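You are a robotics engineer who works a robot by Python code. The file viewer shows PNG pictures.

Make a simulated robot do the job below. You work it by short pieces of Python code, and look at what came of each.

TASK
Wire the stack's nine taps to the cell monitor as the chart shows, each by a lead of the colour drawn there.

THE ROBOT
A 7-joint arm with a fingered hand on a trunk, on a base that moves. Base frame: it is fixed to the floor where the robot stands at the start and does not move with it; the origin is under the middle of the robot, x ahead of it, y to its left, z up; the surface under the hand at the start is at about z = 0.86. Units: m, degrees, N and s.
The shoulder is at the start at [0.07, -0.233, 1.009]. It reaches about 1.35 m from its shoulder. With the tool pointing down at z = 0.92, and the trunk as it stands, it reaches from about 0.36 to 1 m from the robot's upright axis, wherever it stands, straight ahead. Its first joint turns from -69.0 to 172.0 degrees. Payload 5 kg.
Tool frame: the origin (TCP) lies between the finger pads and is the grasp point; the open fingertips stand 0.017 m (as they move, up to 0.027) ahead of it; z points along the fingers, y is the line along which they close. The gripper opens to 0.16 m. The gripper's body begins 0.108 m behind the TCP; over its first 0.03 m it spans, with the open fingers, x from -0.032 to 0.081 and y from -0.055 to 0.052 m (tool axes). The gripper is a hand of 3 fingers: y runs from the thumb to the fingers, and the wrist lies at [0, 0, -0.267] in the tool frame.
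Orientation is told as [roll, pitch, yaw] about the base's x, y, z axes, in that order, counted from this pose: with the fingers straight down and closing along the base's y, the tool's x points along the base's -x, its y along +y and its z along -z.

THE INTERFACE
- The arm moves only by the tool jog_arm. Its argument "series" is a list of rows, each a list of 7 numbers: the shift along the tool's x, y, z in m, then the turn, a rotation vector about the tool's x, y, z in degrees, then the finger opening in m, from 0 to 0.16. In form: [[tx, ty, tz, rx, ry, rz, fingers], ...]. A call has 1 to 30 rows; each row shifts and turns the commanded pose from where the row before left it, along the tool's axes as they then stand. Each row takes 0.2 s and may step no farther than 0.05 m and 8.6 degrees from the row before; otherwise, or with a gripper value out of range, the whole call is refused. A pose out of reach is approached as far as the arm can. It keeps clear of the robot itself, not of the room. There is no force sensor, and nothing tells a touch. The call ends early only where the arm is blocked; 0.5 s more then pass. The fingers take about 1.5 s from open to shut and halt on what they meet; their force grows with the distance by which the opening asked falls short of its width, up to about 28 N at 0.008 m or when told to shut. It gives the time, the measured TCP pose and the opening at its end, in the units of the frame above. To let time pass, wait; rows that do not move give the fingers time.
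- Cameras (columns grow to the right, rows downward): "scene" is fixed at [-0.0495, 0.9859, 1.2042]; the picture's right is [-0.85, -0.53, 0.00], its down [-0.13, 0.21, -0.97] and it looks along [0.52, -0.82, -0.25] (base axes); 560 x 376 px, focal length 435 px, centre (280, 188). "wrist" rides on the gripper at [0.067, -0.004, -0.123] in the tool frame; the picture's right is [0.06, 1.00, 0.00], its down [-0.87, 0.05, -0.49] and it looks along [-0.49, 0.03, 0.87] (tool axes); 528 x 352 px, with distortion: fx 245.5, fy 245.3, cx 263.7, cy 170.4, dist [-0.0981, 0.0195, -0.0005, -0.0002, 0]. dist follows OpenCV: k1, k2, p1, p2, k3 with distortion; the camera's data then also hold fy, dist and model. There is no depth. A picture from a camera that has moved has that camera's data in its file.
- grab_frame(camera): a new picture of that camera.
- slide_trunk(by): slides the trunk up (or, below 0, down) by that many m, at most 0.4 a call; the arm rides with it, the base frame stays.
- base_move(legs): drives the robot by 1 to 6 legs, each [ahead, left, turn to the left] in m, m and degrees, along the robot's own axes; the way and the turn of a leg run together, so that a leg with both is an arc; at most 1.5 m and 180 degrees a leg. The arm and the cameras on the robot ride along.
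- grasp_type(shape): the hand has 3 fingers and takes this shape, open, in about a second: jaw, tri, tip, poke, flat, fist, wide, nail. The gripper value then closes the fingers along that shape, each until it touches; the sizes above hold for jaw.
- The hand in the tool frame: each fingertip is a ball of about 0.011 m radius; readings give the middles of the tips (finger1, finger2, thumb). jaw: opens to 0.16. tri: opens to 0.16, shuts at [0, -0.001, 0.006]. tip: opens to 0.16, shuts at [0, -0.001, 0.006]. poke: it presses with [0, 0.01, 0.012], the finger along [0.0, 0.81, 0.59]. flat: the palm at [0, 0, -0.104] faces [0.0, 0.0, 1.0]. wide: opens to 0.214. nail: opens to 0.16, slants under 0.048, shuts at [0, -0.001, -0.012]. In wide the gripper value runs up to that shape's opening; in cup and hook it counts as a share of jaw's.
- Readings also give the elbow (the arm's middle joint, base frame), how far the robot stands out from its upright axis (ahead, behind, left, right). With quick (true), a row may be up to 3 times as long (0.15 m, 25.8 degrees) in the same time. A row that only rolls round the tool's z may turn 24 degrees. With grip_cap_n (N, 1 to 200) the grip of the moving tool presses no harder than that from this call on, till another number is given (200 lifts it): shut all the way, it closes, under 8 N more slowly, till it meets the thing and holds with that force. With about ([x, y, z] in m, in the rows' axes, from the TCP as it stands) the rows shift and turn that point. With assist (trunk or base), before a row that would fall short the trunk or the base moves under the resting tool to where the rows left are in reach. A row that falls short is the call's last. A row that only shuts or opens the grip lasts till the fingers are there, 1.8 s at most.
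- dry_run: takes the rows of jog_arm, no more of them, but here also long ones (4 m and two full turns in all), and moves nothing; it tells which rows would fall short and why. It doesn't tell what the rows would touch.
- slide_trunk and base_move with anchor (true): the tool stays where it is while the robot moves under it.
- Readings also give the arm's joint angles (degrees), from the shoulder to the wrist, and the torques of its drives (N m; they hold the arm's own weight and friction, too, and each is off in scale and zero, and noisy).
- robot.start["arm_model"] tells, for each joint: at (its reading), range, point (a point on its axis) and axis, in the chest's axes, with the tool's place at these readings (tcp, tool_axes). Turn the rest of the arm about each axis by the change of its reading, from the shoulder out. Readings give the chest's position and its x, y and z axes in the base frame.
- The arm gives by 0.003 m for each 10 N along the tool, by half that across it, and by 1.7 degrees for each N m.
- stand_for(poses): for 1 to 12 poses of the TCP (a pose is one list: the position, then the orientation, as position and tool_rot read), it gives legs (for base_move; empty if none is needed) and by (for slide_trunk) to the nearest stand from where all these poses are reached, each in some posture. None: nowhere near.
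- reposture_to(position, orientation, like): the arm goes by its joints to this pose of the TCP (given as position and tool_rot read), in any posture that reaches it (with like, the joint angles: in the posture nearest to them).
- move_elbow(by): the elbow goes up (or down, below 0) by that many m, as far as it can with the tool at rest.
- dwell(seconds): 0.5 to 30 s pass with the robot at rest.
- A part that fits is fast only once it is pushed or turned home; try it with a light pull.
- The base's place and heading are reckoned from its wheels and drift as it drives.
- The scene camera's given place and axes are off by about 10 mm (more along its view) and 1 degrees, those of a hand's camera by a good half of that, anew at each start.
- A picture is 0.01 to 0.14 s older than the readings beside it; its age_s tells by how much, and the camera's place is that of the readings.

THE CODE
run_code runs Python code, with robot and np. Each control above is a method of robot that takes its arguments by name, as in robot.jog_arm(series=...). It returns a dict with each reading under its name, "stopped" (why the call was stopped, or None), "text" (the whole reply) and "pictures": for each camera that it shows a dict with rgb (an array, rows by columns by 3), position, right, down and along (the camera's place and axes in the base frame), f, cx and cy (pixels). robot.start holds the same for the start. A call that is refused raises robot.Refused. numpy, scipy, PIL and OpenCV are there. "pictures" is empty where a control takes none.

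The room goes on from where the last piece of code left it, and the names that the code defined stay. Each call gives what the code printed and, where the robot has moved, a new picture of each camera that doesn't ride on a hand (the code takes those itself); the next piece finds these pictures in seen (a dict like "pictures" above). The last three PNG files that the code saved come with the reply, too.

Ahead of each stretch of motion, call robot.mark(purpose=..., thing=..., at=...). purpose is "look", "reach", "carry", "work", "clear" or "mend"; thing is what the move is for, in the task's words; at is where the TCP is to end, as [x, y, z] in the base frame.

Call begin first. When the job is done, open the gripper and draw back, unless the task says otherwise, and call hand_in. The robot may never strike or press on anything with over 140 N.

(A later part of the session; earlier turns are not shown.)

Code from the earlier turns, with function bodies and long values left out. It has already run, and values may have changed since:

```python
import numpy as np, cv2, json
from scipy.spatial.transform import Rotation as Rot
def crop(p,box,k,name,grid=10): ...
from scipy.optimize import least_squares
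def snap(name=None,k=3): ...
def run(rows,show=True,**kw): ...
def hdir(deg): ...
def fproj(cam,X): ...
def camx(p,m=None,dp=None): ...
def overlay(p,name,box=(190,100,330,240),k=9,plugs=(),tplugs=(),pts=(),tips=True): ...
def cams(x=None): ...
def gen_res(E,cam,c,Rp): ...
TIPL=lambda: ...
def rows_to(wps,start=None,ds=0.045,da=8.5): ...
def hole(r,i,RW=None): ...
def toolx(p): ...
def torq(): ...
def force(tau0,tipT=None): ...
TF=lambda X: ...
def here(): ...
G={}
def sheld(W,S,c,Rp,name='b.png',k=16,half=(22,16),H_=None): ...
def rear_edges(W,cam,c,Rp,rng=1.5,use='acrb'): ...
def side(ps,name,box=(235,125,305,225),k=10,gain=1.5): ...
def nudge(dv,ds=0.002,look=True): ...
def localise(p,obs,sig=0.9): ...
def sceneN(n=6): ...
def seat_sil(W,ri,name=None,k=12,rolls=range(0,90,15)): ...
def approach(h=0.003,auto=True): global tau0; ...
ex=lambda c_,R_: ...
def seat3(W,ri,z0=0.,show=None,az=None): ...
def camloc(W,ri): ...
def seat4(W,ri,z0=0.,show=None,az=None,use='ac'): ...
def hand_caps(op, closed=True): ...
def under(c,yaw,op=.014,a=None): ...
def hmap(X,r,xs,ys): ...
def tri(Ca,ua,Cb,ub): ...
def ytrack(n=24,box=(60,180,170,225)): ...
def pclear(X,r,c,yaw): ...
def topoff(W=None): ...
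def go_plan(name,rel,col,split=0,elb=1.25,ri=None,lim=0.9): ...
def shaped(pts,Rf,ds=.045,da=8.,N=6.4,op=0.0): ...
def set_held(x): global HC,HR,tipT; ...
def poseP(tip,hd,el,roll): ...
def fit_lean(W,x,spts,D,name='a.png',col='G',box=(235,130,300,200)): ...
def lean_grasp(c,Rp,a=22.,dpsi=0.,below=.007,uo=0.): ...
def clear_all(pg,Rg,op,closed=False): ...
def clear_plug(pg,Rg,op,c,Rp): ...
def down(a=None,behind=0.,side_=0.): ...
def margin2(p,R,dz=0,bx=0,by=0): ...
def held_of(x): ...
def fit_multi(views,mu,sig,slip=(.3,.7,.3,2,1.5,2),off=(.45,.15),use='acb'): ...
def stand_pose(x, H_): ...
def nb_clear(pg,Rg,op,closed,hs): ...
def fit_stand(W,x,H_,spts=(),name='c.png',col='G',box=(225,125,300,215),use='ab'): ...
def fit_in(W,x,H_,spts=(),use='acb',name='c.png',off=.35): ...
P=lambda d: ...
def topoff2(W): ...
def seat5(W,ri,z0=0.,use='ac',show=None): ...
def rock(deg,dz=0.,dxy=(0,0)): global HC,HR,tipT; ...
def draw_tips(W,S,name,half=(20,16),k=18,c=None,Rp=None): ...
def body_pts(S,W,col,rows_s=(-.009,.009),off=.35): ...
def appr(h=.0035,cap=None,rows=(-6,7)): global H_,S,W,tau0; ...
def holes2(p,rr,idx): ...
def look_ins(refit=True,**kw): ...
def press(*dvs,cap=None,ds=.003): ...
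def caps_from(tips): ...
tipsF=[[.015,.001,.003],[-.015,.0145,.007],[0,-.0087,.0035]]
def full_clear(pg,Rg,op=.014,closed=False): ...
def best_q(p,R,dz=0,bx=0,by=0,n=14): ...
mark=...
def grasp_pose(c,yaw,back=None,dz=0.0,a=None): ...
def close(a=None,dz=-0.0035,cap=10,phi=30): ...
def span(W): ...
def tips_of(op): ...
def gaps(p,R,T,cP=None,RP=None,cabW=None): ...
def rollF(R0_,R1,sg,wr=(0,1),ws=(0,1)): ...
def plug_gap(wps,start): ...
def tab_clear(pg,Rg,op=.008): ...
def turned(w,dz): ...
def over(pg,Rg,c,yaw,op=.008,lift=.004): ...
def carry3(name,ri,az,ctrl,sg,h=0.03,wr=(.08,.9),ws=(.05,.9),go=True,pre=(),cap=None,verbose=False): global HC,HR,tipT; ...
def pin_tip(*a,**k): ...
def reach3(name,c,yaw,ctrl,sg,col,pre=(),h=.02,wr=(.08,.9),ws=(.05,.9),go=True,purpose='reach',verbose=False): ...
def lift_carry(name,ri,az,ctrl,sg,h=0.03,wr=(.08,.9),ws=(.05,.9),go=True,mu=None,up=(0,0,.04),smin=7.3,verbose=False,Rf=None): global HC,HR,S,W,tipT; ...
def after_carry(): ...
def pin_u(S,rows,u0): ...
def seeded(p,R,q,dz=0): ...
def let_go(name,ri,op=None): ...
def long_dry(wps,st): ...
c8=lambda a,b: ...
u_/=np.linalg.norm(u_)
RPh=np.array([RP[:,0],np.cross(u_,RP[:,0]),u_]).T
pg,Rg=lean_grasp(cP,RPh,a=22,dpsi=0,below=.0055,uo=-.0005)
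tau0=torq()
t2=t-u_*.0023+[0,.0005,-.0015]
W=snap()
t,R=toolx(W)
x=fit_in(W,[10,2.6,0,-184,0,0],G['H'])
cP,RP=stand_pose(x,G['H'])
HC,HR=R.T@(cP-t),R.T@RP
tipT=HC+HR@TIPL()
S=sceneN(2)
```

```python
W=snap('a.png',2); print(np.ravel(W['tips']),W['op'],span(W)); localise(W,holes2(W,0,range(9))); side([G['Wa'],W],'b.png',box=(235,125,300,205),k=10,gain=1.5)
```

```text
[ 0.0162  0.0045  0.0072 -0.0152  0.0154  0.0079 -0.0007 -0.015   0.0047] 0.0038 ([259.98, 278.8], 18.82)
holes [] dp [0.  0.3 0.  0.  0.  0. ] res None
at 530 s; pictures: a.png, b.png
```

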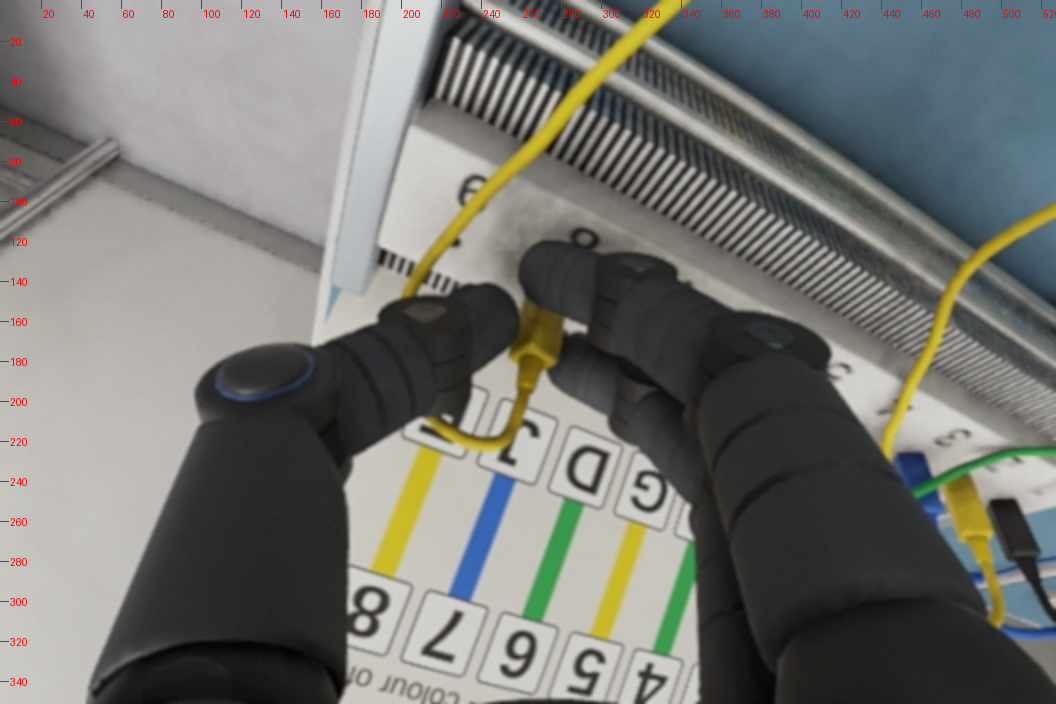

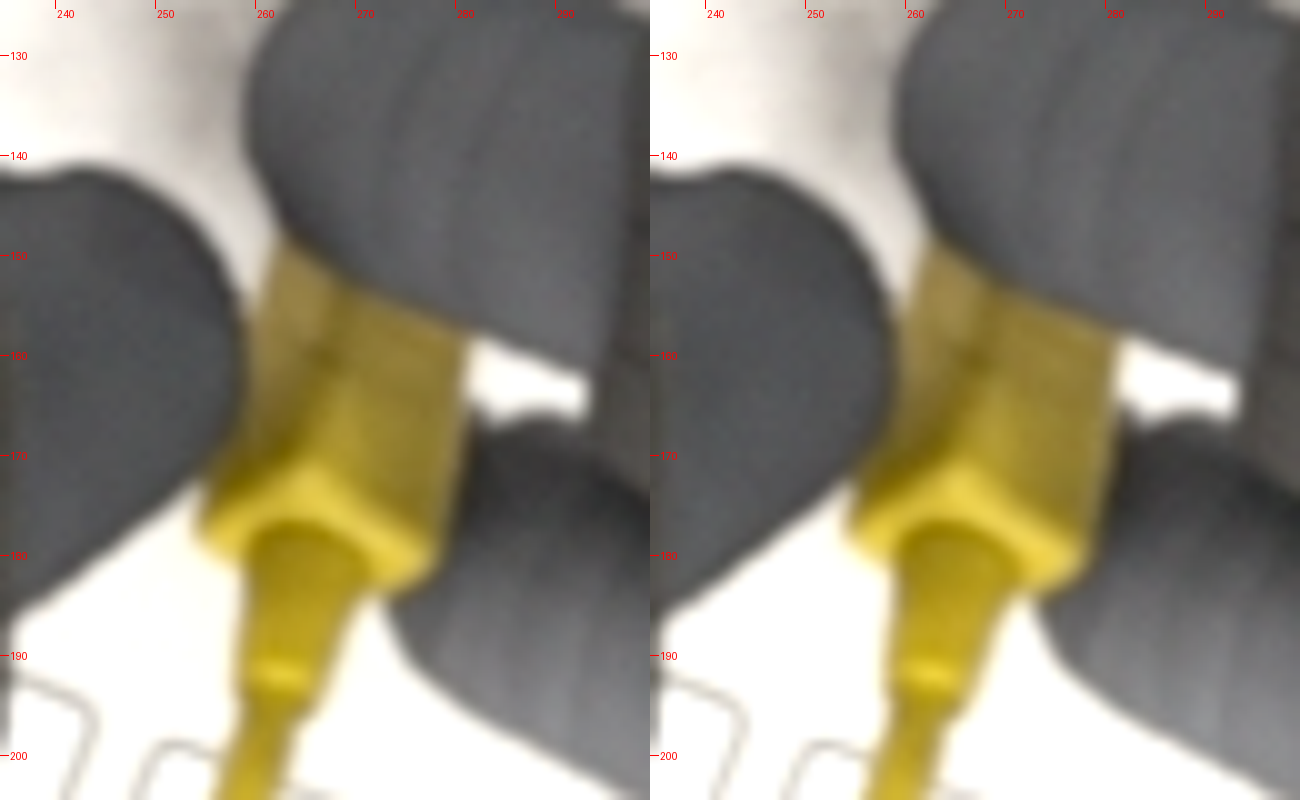

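```python
mark('work','yellow plug into tap 8',here()[0]-[0,0,.008])
W,o=press([1.0,2.0,-3],[0,0,-6])
t,R=toolx(W); print('tips above top',((t+np.array(W['tips'])@R.T)[:,2]-G['H'][2]).round(4),W['op'])
```

```text
holes [] dp [0.  0.3 0.  0.  0.  0. ] res None
tip-hole [ 0.87  3.14 -7.52] F [-2.2 -7.4 16. ] tips y [-0.0015  0.0126 -0.0103]
scene tip [303.97 147.53] root [304.71 142.41]
scene hole [304.77 145.  ]
top off xy, proud [-2.08  1.08 10.01] slip in picture [ 1.59 -2.26]
tips above top [0.0175 0.0246 0.0264] 0.0031
at 532 s; pictures: scene, b.png, c.png
```

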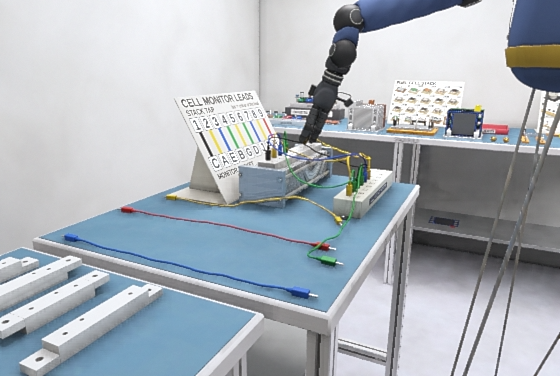

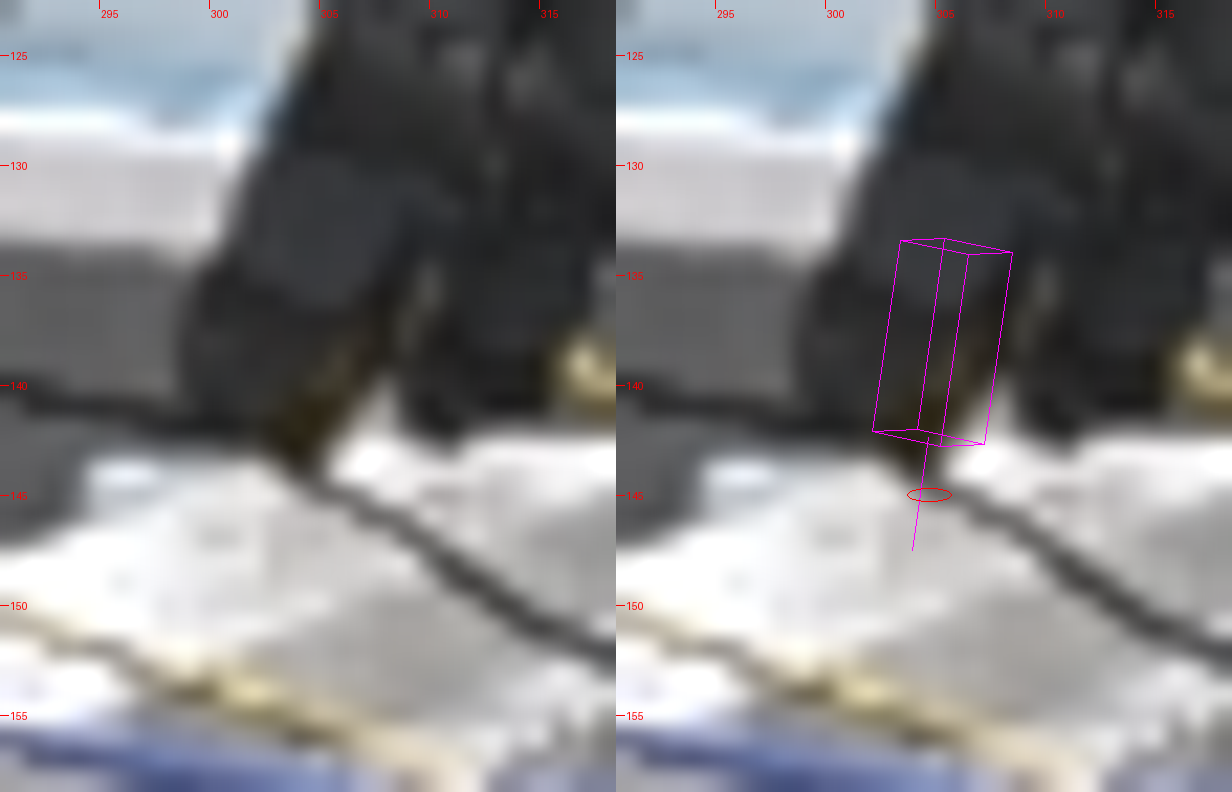

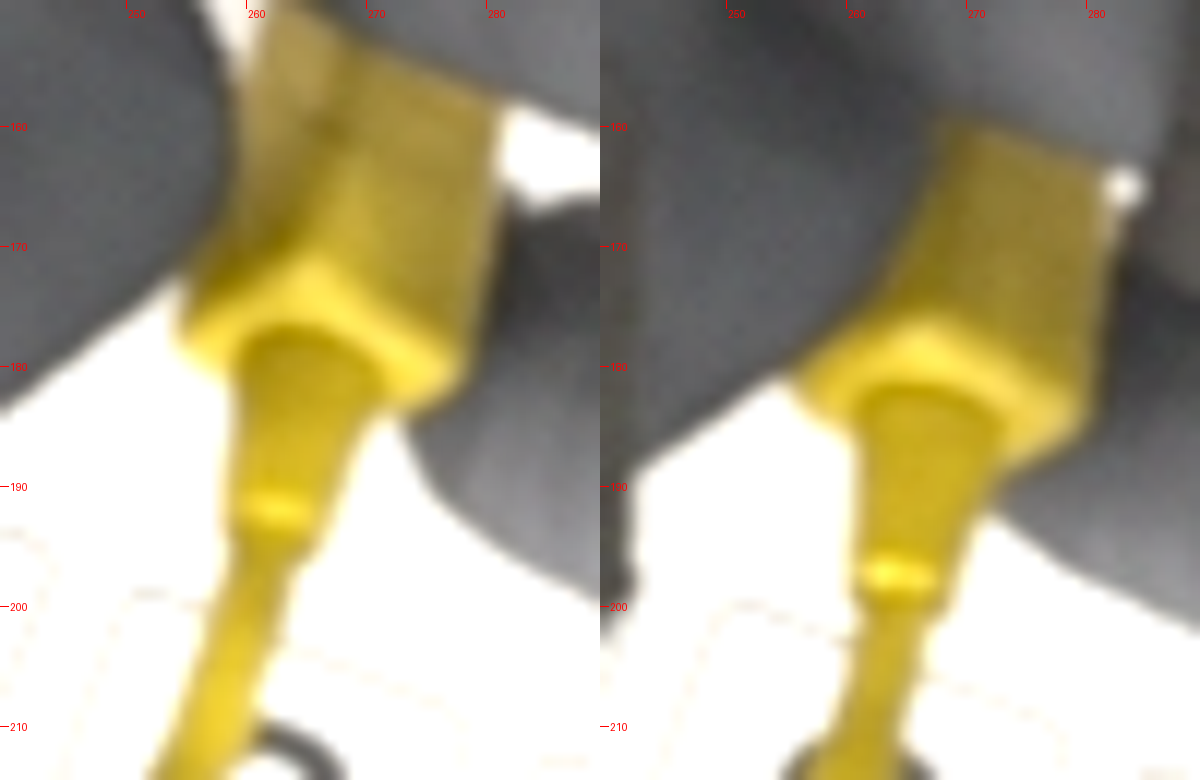

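```python
C=camx(W); print(fproj(C,hole(0,8))); crop(W,(200,90,320,230),7,'a.png')
for d0 in (5,8,11):
    x=fit_in(W,[d0,0,0,-192,0,0],G['H'],use='acbr'); cP,RP=stand_pose(x,G['H']); t,R=toolx(W); print(((t+np.array(W['tips'])@R.T-cP)@RP*1e3).round(1).tolist())
S=sceneN(5); g=S['f32']; print(np.arange(302,310))
for v in range(137,146): print(v,g[v,302:310,2].round().astype(int),(g[v,302:310,0]-g[v,302:310,2]).round().astype(int))
```

```text
[[224.1379 120.0529]]
[   5.1   -0.3   -4.8 -181.7   -0.1    0.1] +- [2.1 1.4 2.9 4.3 0.4 0.4] 33 0.26
[[5.8, 14.0, 12.6], [0.2, -13.8, -5.9], [-1.7, 13.7, -4.0]]
[   5.6   -0.6   -4.1 -181.7   -0.1    0.2] +- [2.1 1.5 3.1 4.4 0.4 0.4] 33 0.28
[[5.6, 14.2, 12.8], [-0.4, -13.6, -5.6], [-2.2, 13.9, -3.7]]
[   5.9   -0.8   -3.7 -181.9   -0.1    0.1] +- [2.2 1.6 3.2 4.5 0.4 0.4] 32 0.31
[[5.4, 14.3, 12.9], [-0.8, -13.6, -5.4], [-2.4, 13.9, -3.5]]
[302 303 304 305 306 307 308 309]
137 [44 41 41 39 39 35 29 55] [0 0 0 1 4 6 7 6]
138 [46 45 43 40 44 39 28 55] [ 0  0  2  5 10 11  8  6]
139 [47 47 43 42 50 31 38 44] [-1  1  4  9 15 13  8  4]
140 [51 47 38 45 44 45 89 54] [ 0  4 10 15 18 14  7  2]
141 [ 50  42  27  24  40  99 141  63] [ 3 10 18 21 19 13  6  2]
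142 [ 41  25  25  28  79 165 171  98] [ 5 14 21 21 15  9  4  1]
143 [ 85  49  23  62 165 245 247 206] [ 5 11 16 15 10  5  2  2]
144 [209 145  69  88 211 254 240 238] [3 7 9 8 5 1 1 2]
145 [234 222 162 109 112 141 216 222] [3 4 5 5 4 3 2 3]
at 532 s; pictures: a.png, c.png
```

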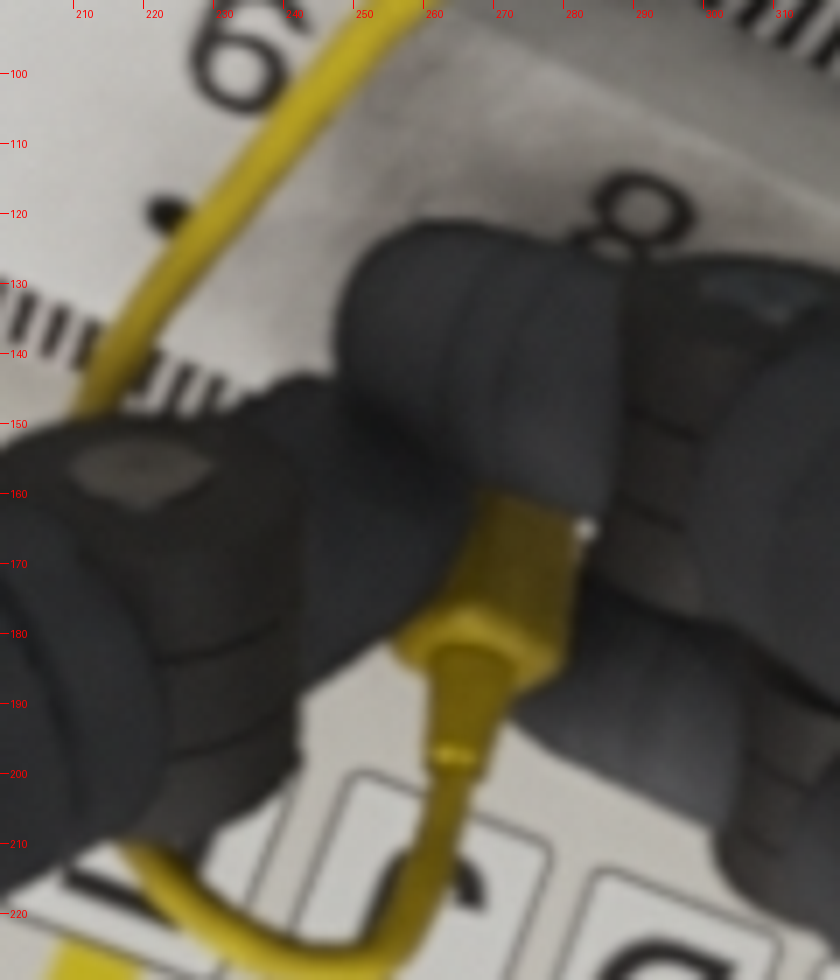

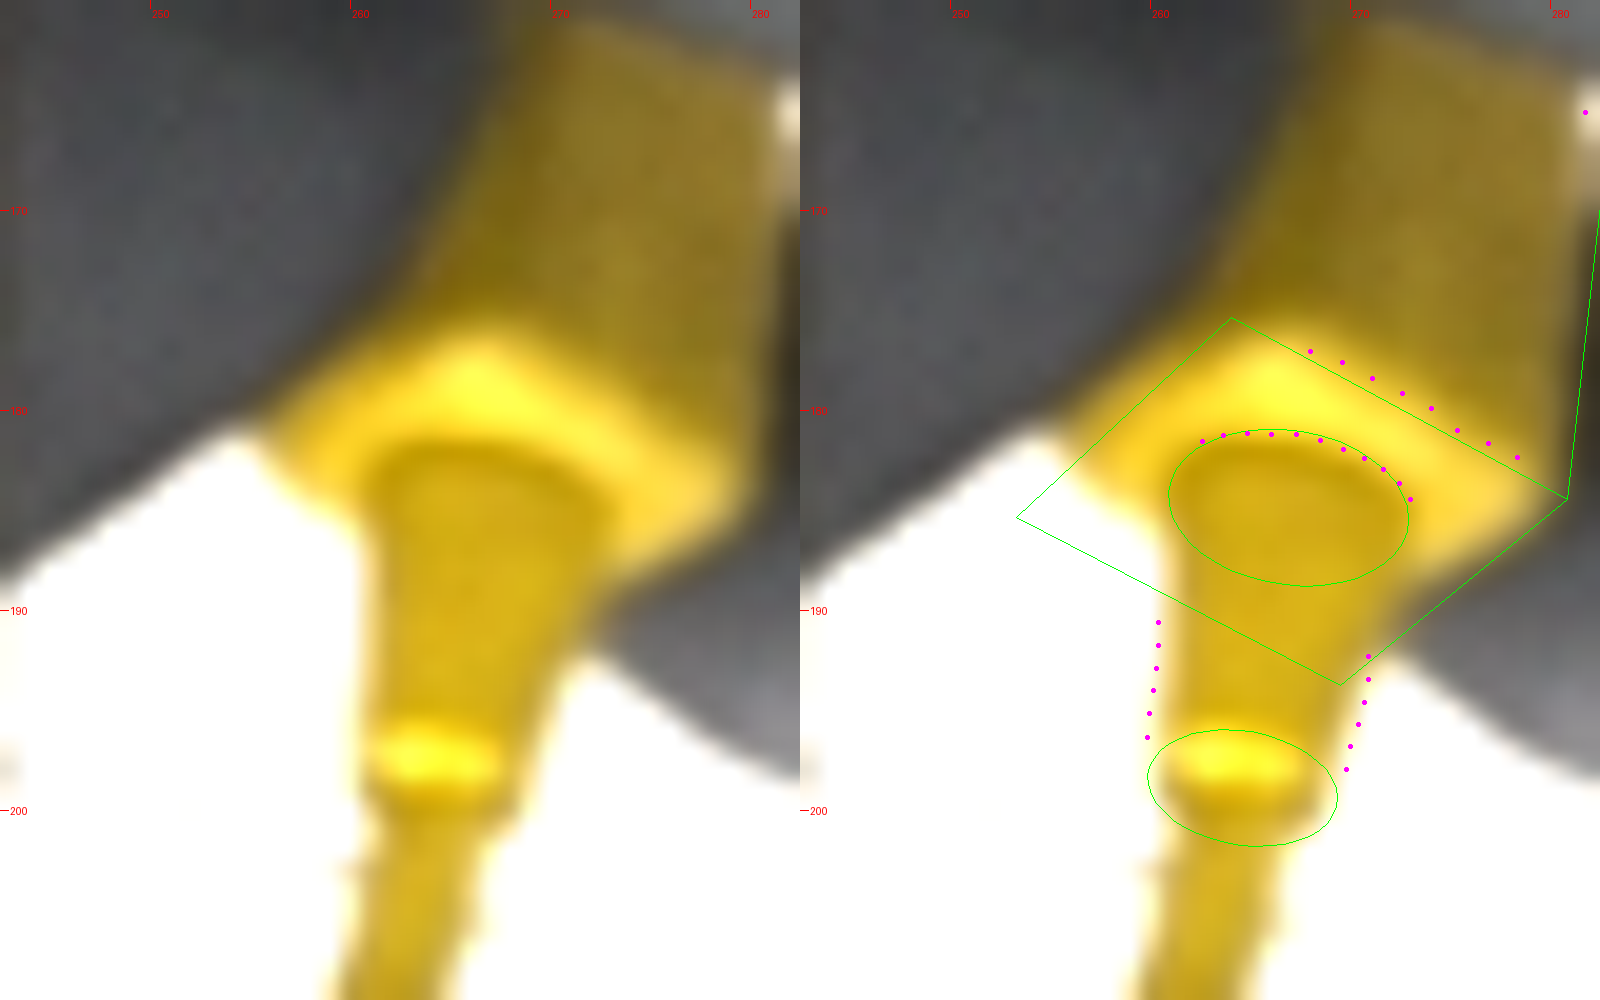

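```python
def fit_in_d(W,d,x,H_,use='acb'):
    """as fit_in, with the depth fixed"""
    C=camx(W); x=np.array(x,float); x[0]=d; x0=x.copy()
    for rng in (4,3,2,1.5,1.5):
        E=rear_edges(W,C,*stand_pose(x,H_),rng,use)
        x=least_squares(lambda x:np.r_[gen_res(E,C,*stand_pose(x,H_))/.6,x[4:6]/.3,(x-x0)*[5,.02,.02,.1,0,0]],x,loss='soft_l1').x
    return x
x=fit_in_d(W,10,[10,-2,1,-190,0,0],G['H']); print(x.round(1)); cP,RP=stand_pose(x,G['H']); t,R=toolx(W); HC,HR=R.T@(cP-t),R.T@RP; tipT=HC+HR@TIPL(); G.update(HC=HC,HR=HR)
print(((t+np.array(W['tips'])@R.T-cP)@RP*1e3).round(1).tolist())
W,o=press([-.3,-2.6,-1],[0,0,-4])
t,R=toolx(W); print('tips above top',((t+np.array(W['tips'])@R.T)[:,2]-G['H'][2]).round(4),W['op'])
```

```text
[  10.    -4.4    3.2 -185.5    0.     0. ]
[[4.0, 16.1, 14.1], [-6.2, -12.1, -1.7], [-5.7, 15.5, -1.3]]
holes [] dp [0.  0.3 0.  0.  0.  0. ] res None
tip-hole [ -0.26  -1.87 -15.72] F [-1.7 -0.4 16.8] tips y [-0.0015  0.0141 -0.0103]
scene tip [305.02 149.94] root [304.69 144.88]
scene hole [304.77 145.  ]
top off xy, proud [2.39 1.43 0.28] slip in picture [ 0.04 -0.24]
tips above top [0.0117 0.0177 0.0205] 0.0032
at 533 s; pictures: scene, b.png, c.png
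```

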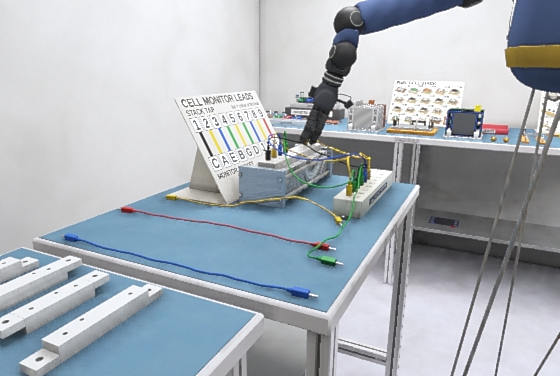

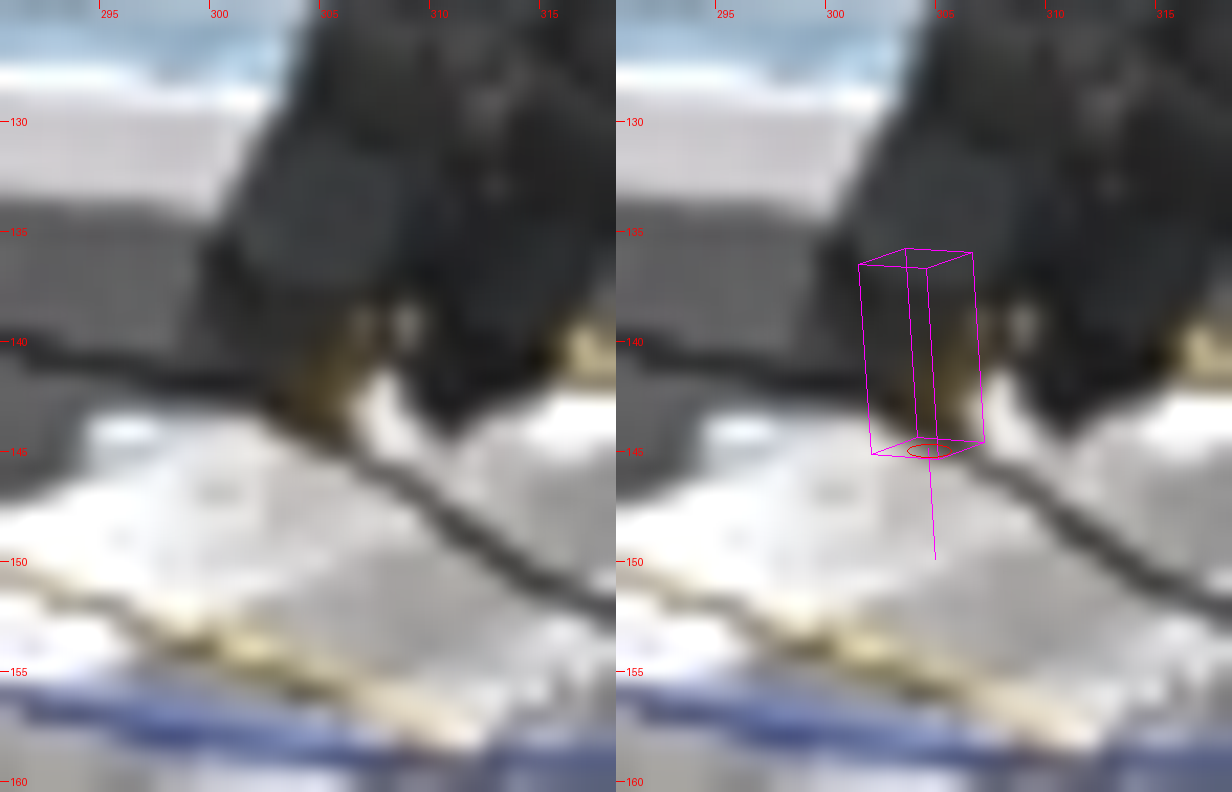

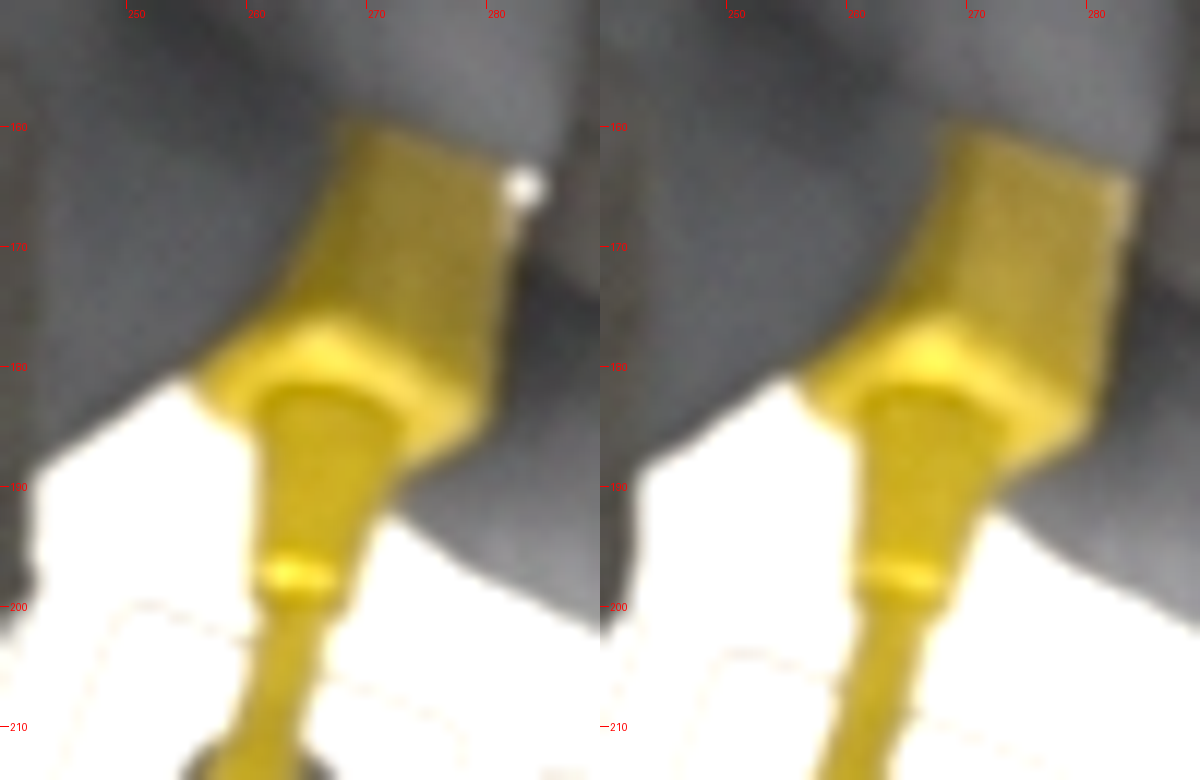

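```python
x=fit_in_d(W,13.7,[13.7,0,0,-188,0,0],G['H']); print(x.round(1)); cP,RP=stand_pose(x,G['H']); t,R=toolx(W); HC,HR=R.T@(cP-t),R.T@RP; tipT=HC+HR@TIPL(); G.update(HC=HC,HR=HR)
W=rock(7,dz=-4); o=topoff2(W)
t,R=toolx(W); print('tips above top',((t+np.array(W['tips'])@R.T)[:,2]-G['H'][2]).round(4),W['op'])
```

```text
[  13.7   -1.1    0.1 -182.6    0.     0. ]
holes [] dp [0.  0.3 0.  0.  0.  0. ] res None
tip-hole [  0.87   0.27 -15.83] F [ 1.4 -3.5 20.4] tips y [-0.0015  0.0139 -0.0103]
scene tip [304.36 150.04] root [304.46 144.94]
scene hole [304.77 145.  ]
top off xy, proud [1.43 1.15 0.95] slip in picture [-0.18 -1.06]
tips above top [0.0114 0.0159 0.0183] 0.0034
at 533 s; pictures: scene, b.png, c.png
```

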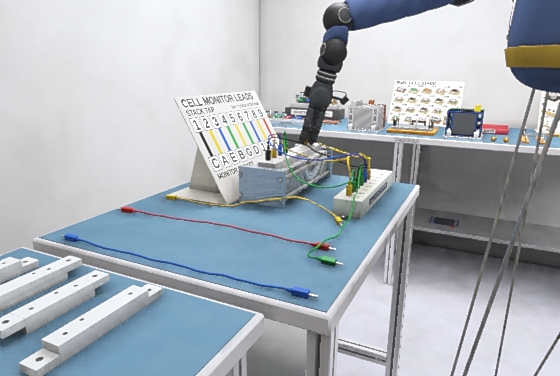

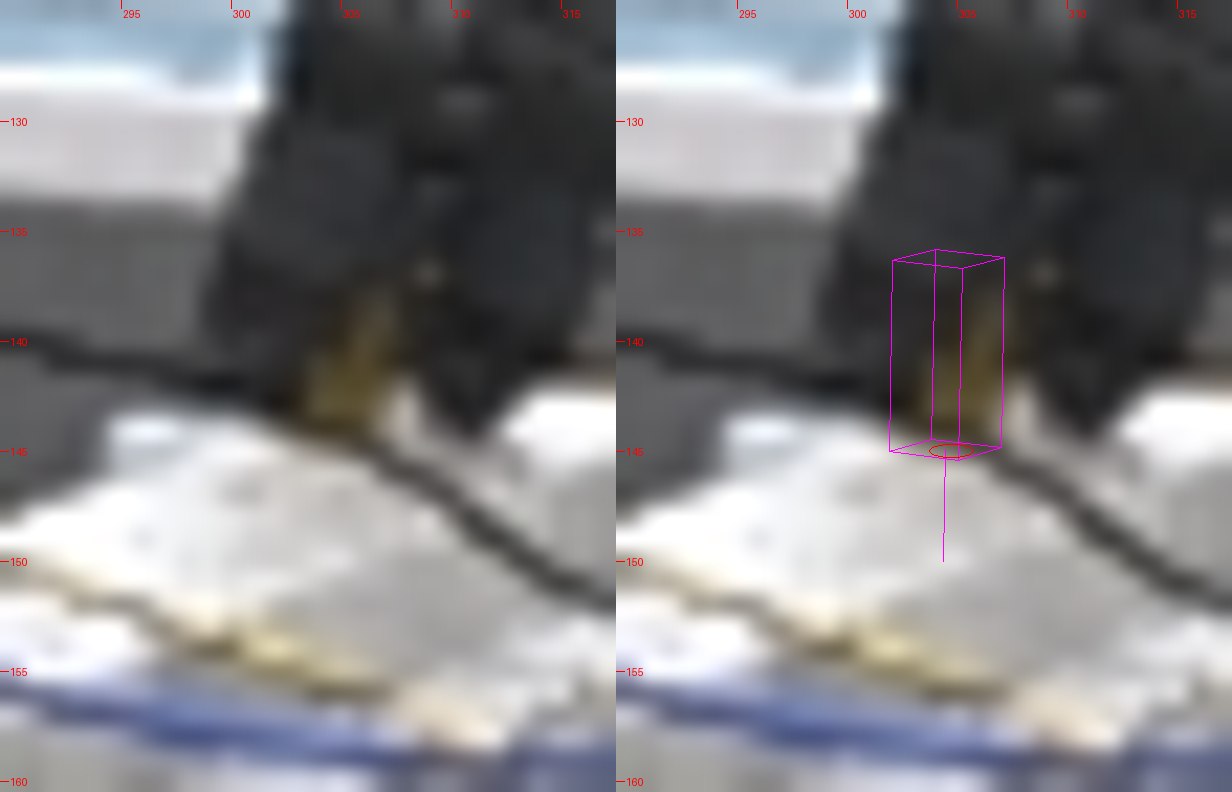

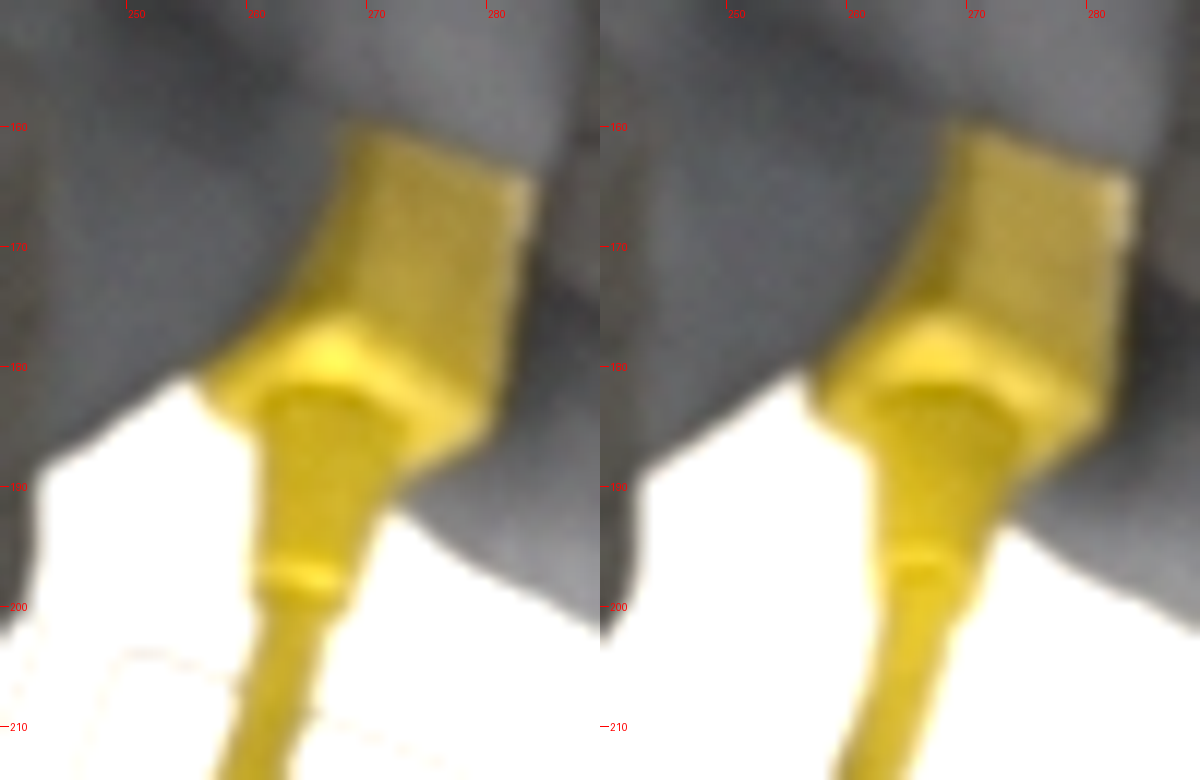

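```python
W=rock(5,dz=-2.5,dxy=(-.5,-.7)); o=topoff2(W)
t,R=toolx(W); print('tips above top',((t+np.array(W['tips'])@R.T)[:,2]-G['H'][2]).round(4),W['op'])
F=force(tau0,tipT)[2]
W=nudge([0,0,(F+4)/3],ds=.005); o=topoff2(W)
```

```text
holes [] dp [0.  0.3 0.  0.  0.  0. ] res None
tip-hole [  1.23  -1.64 -16.5 ] F [ 2.9 -1.3 16.9] tips y [-0.0015  0.0139 -0.0103]
scene tip [304.56 150.15] root [304.67 145.06]
scene hole [304.77 145.  ]
top off xy, proud [ 2.17 -0.45  0.69] slip in picture [-0.11 -1.77]
tips above top [0.0122 0.0152 0.0176] 0.0034
holes [] dp [0.  0.3 0.  0.  0.  0. ] res None
tip-hole [  0.62  -0.53 -14.73] F [ 3.5 -0.8  3.4] tips y [-0.0015  0.0142 -0.0103]
scene tip [304.57 149.66] root [304.66 144.56]
scene hole [304.77 145.  ]
top off xy, proud [1.43 0.5  2.15] slip in picture [-0.09 -1.3 ]
at 535 s; pictures: scene, b.png, c.png
```

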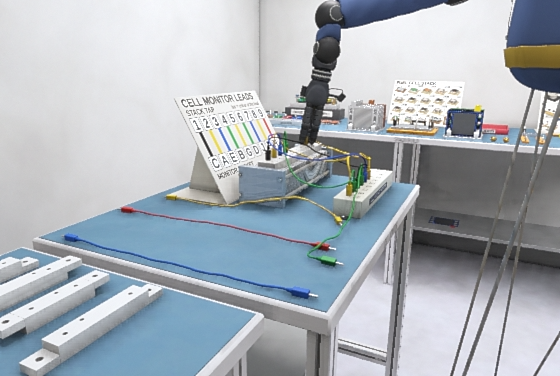

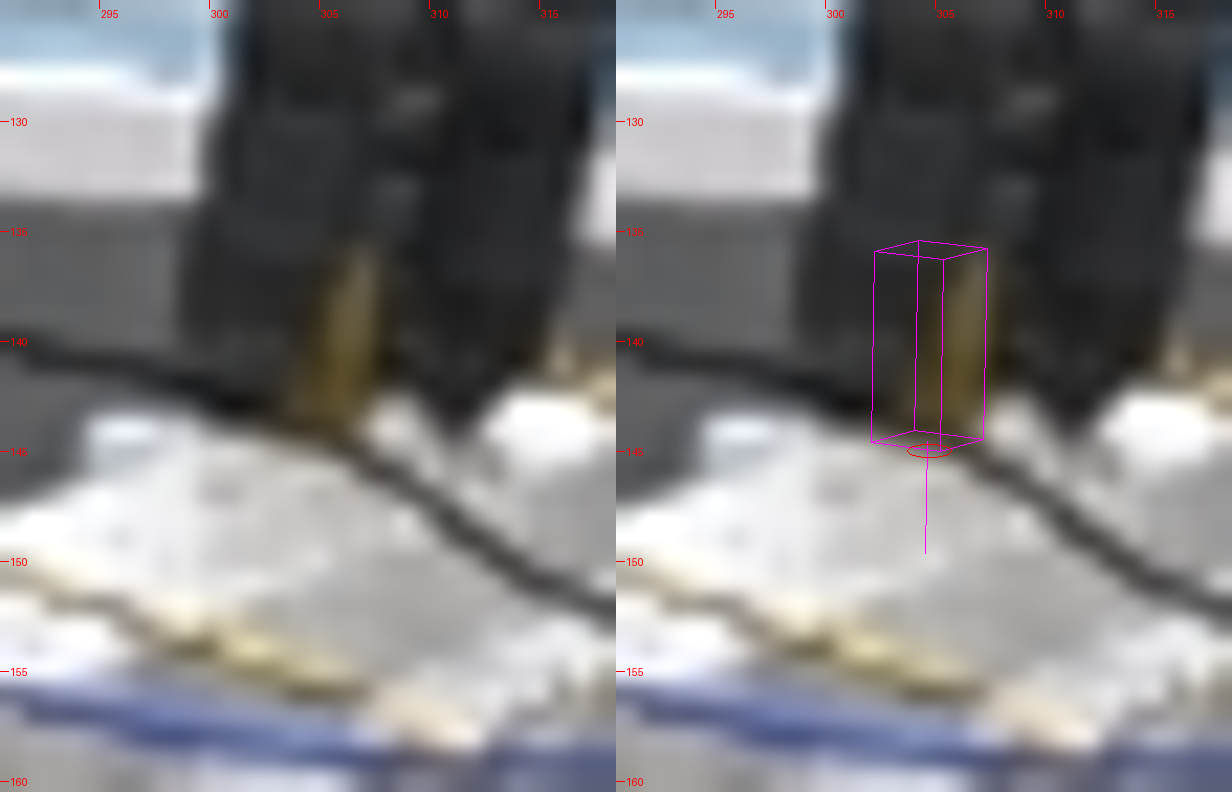

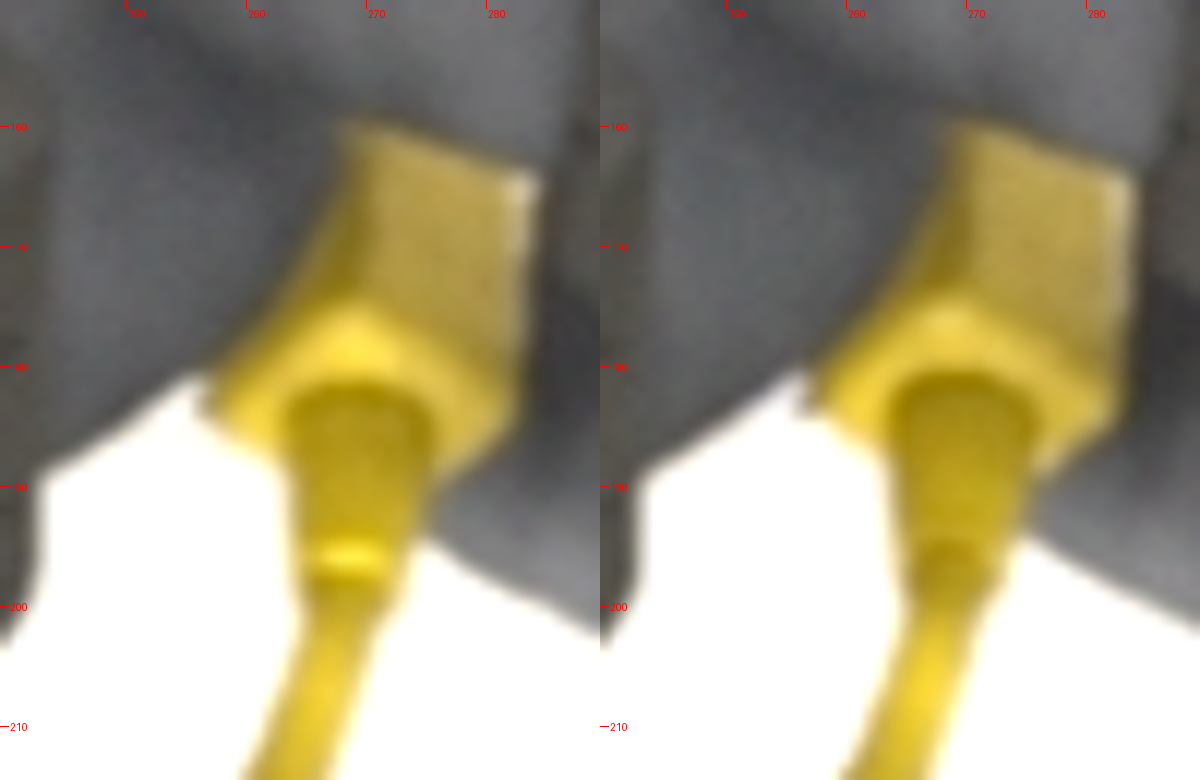

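```python
t,R=toolx(W); T=t+np.array(W['tips'])@R.T; print(TF(T).round(4)); foot=np.r_[(T[0]+R[:,2]*.012)[:2],G['H'][2]]; print('foot of f1',fproj(cams(),foot),'f1',fproj(cams(),T[0]),'nail',fproj(cams(),T[0]+R[:,2]*.0135))
S=sceneN(5); crop((255*np.clip(S['f32']*1.2/255,0,1)**.7).astype(np.uint8),(296,130,322,152),40,'b.png',grid=2)
crop(W,(180,70,340,200),6,'a.png'); print(fproj(camx(W),hole(0,8)))
```

```text
[[-0.0167  0.2644  0.9838]
 [ 0.0049  0.2393  0.986 ]
 [ 0.0005  0.267   0.9891]]
foot of f1 [[310.6501 144.771 ]] f1 [[311.4864 140.3175]] nail [[310.5682 144.5146]]
[[220.1022 132.6176]]
at 535 s; pictures: b.png, a.png
```

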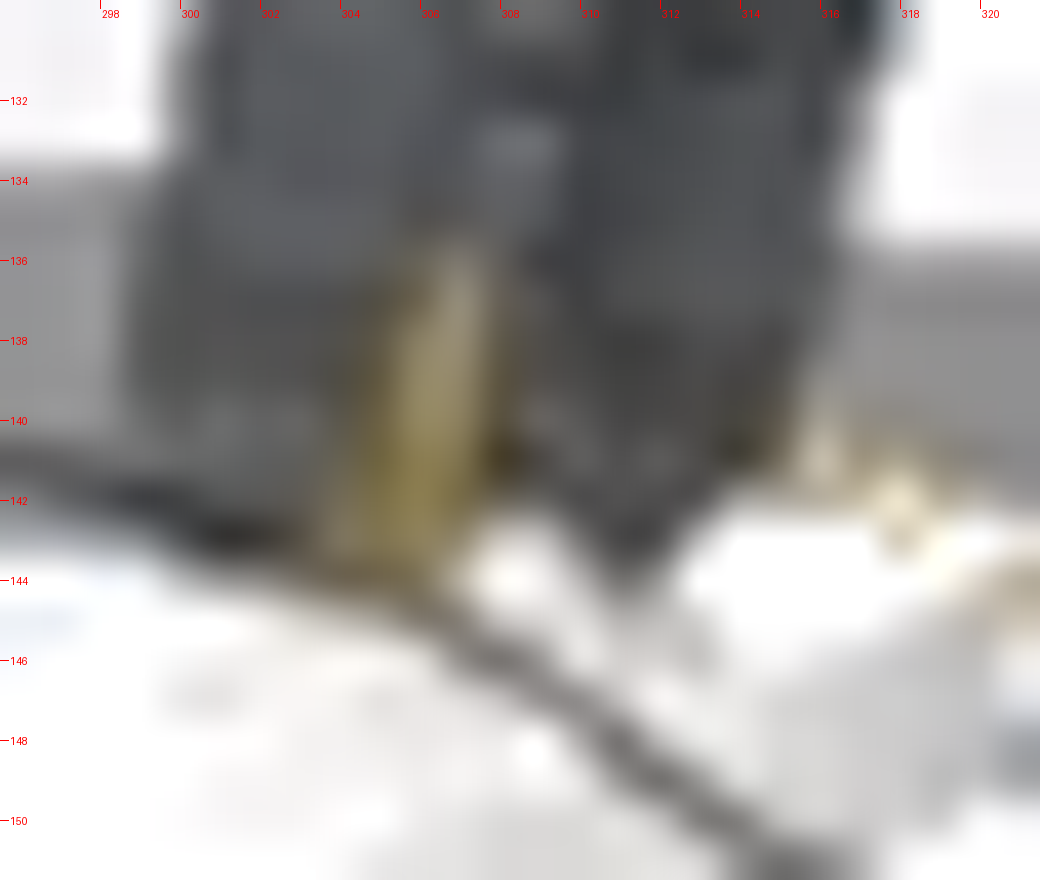

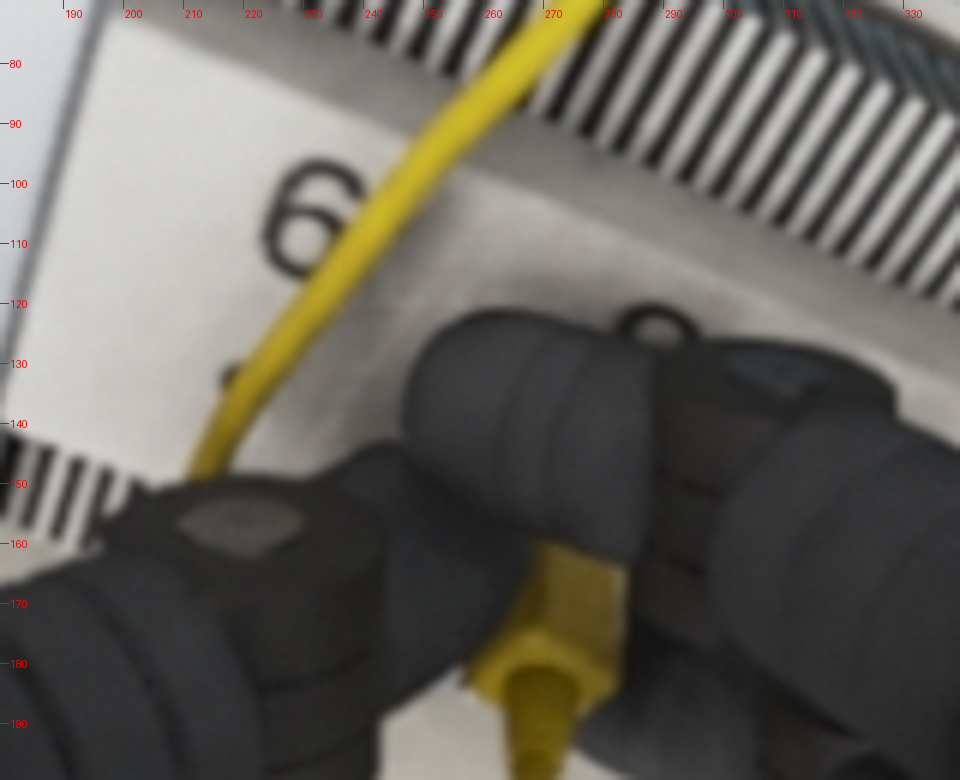

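```python
t,R=here(); mark('clear','yellow plug in tap 8',t+[0,0,.018])
run(rows_to([(t,R,.018),(t+[0,0,.018],R,.018,.01)],start=(t,R)),False); tau0=torq()
W=snap('a.png',2); localise(W,holes2(W,0,range(9))); y=seat_sil(W,(0,7),'c.png')
S=sceneN(5); crop(S,(292,125,322,152),34,'b.png',grid=2)
```

```text
holes [] dp [0.  0.3 0.  0.  0.  0. ] res None
(0, 7) z -1.75 roll 34 tilt 0.8 0.4 bias -0.06 n 17 score 0.36
at 537 s; pictures: scene, a.png, c.png, b.png
```

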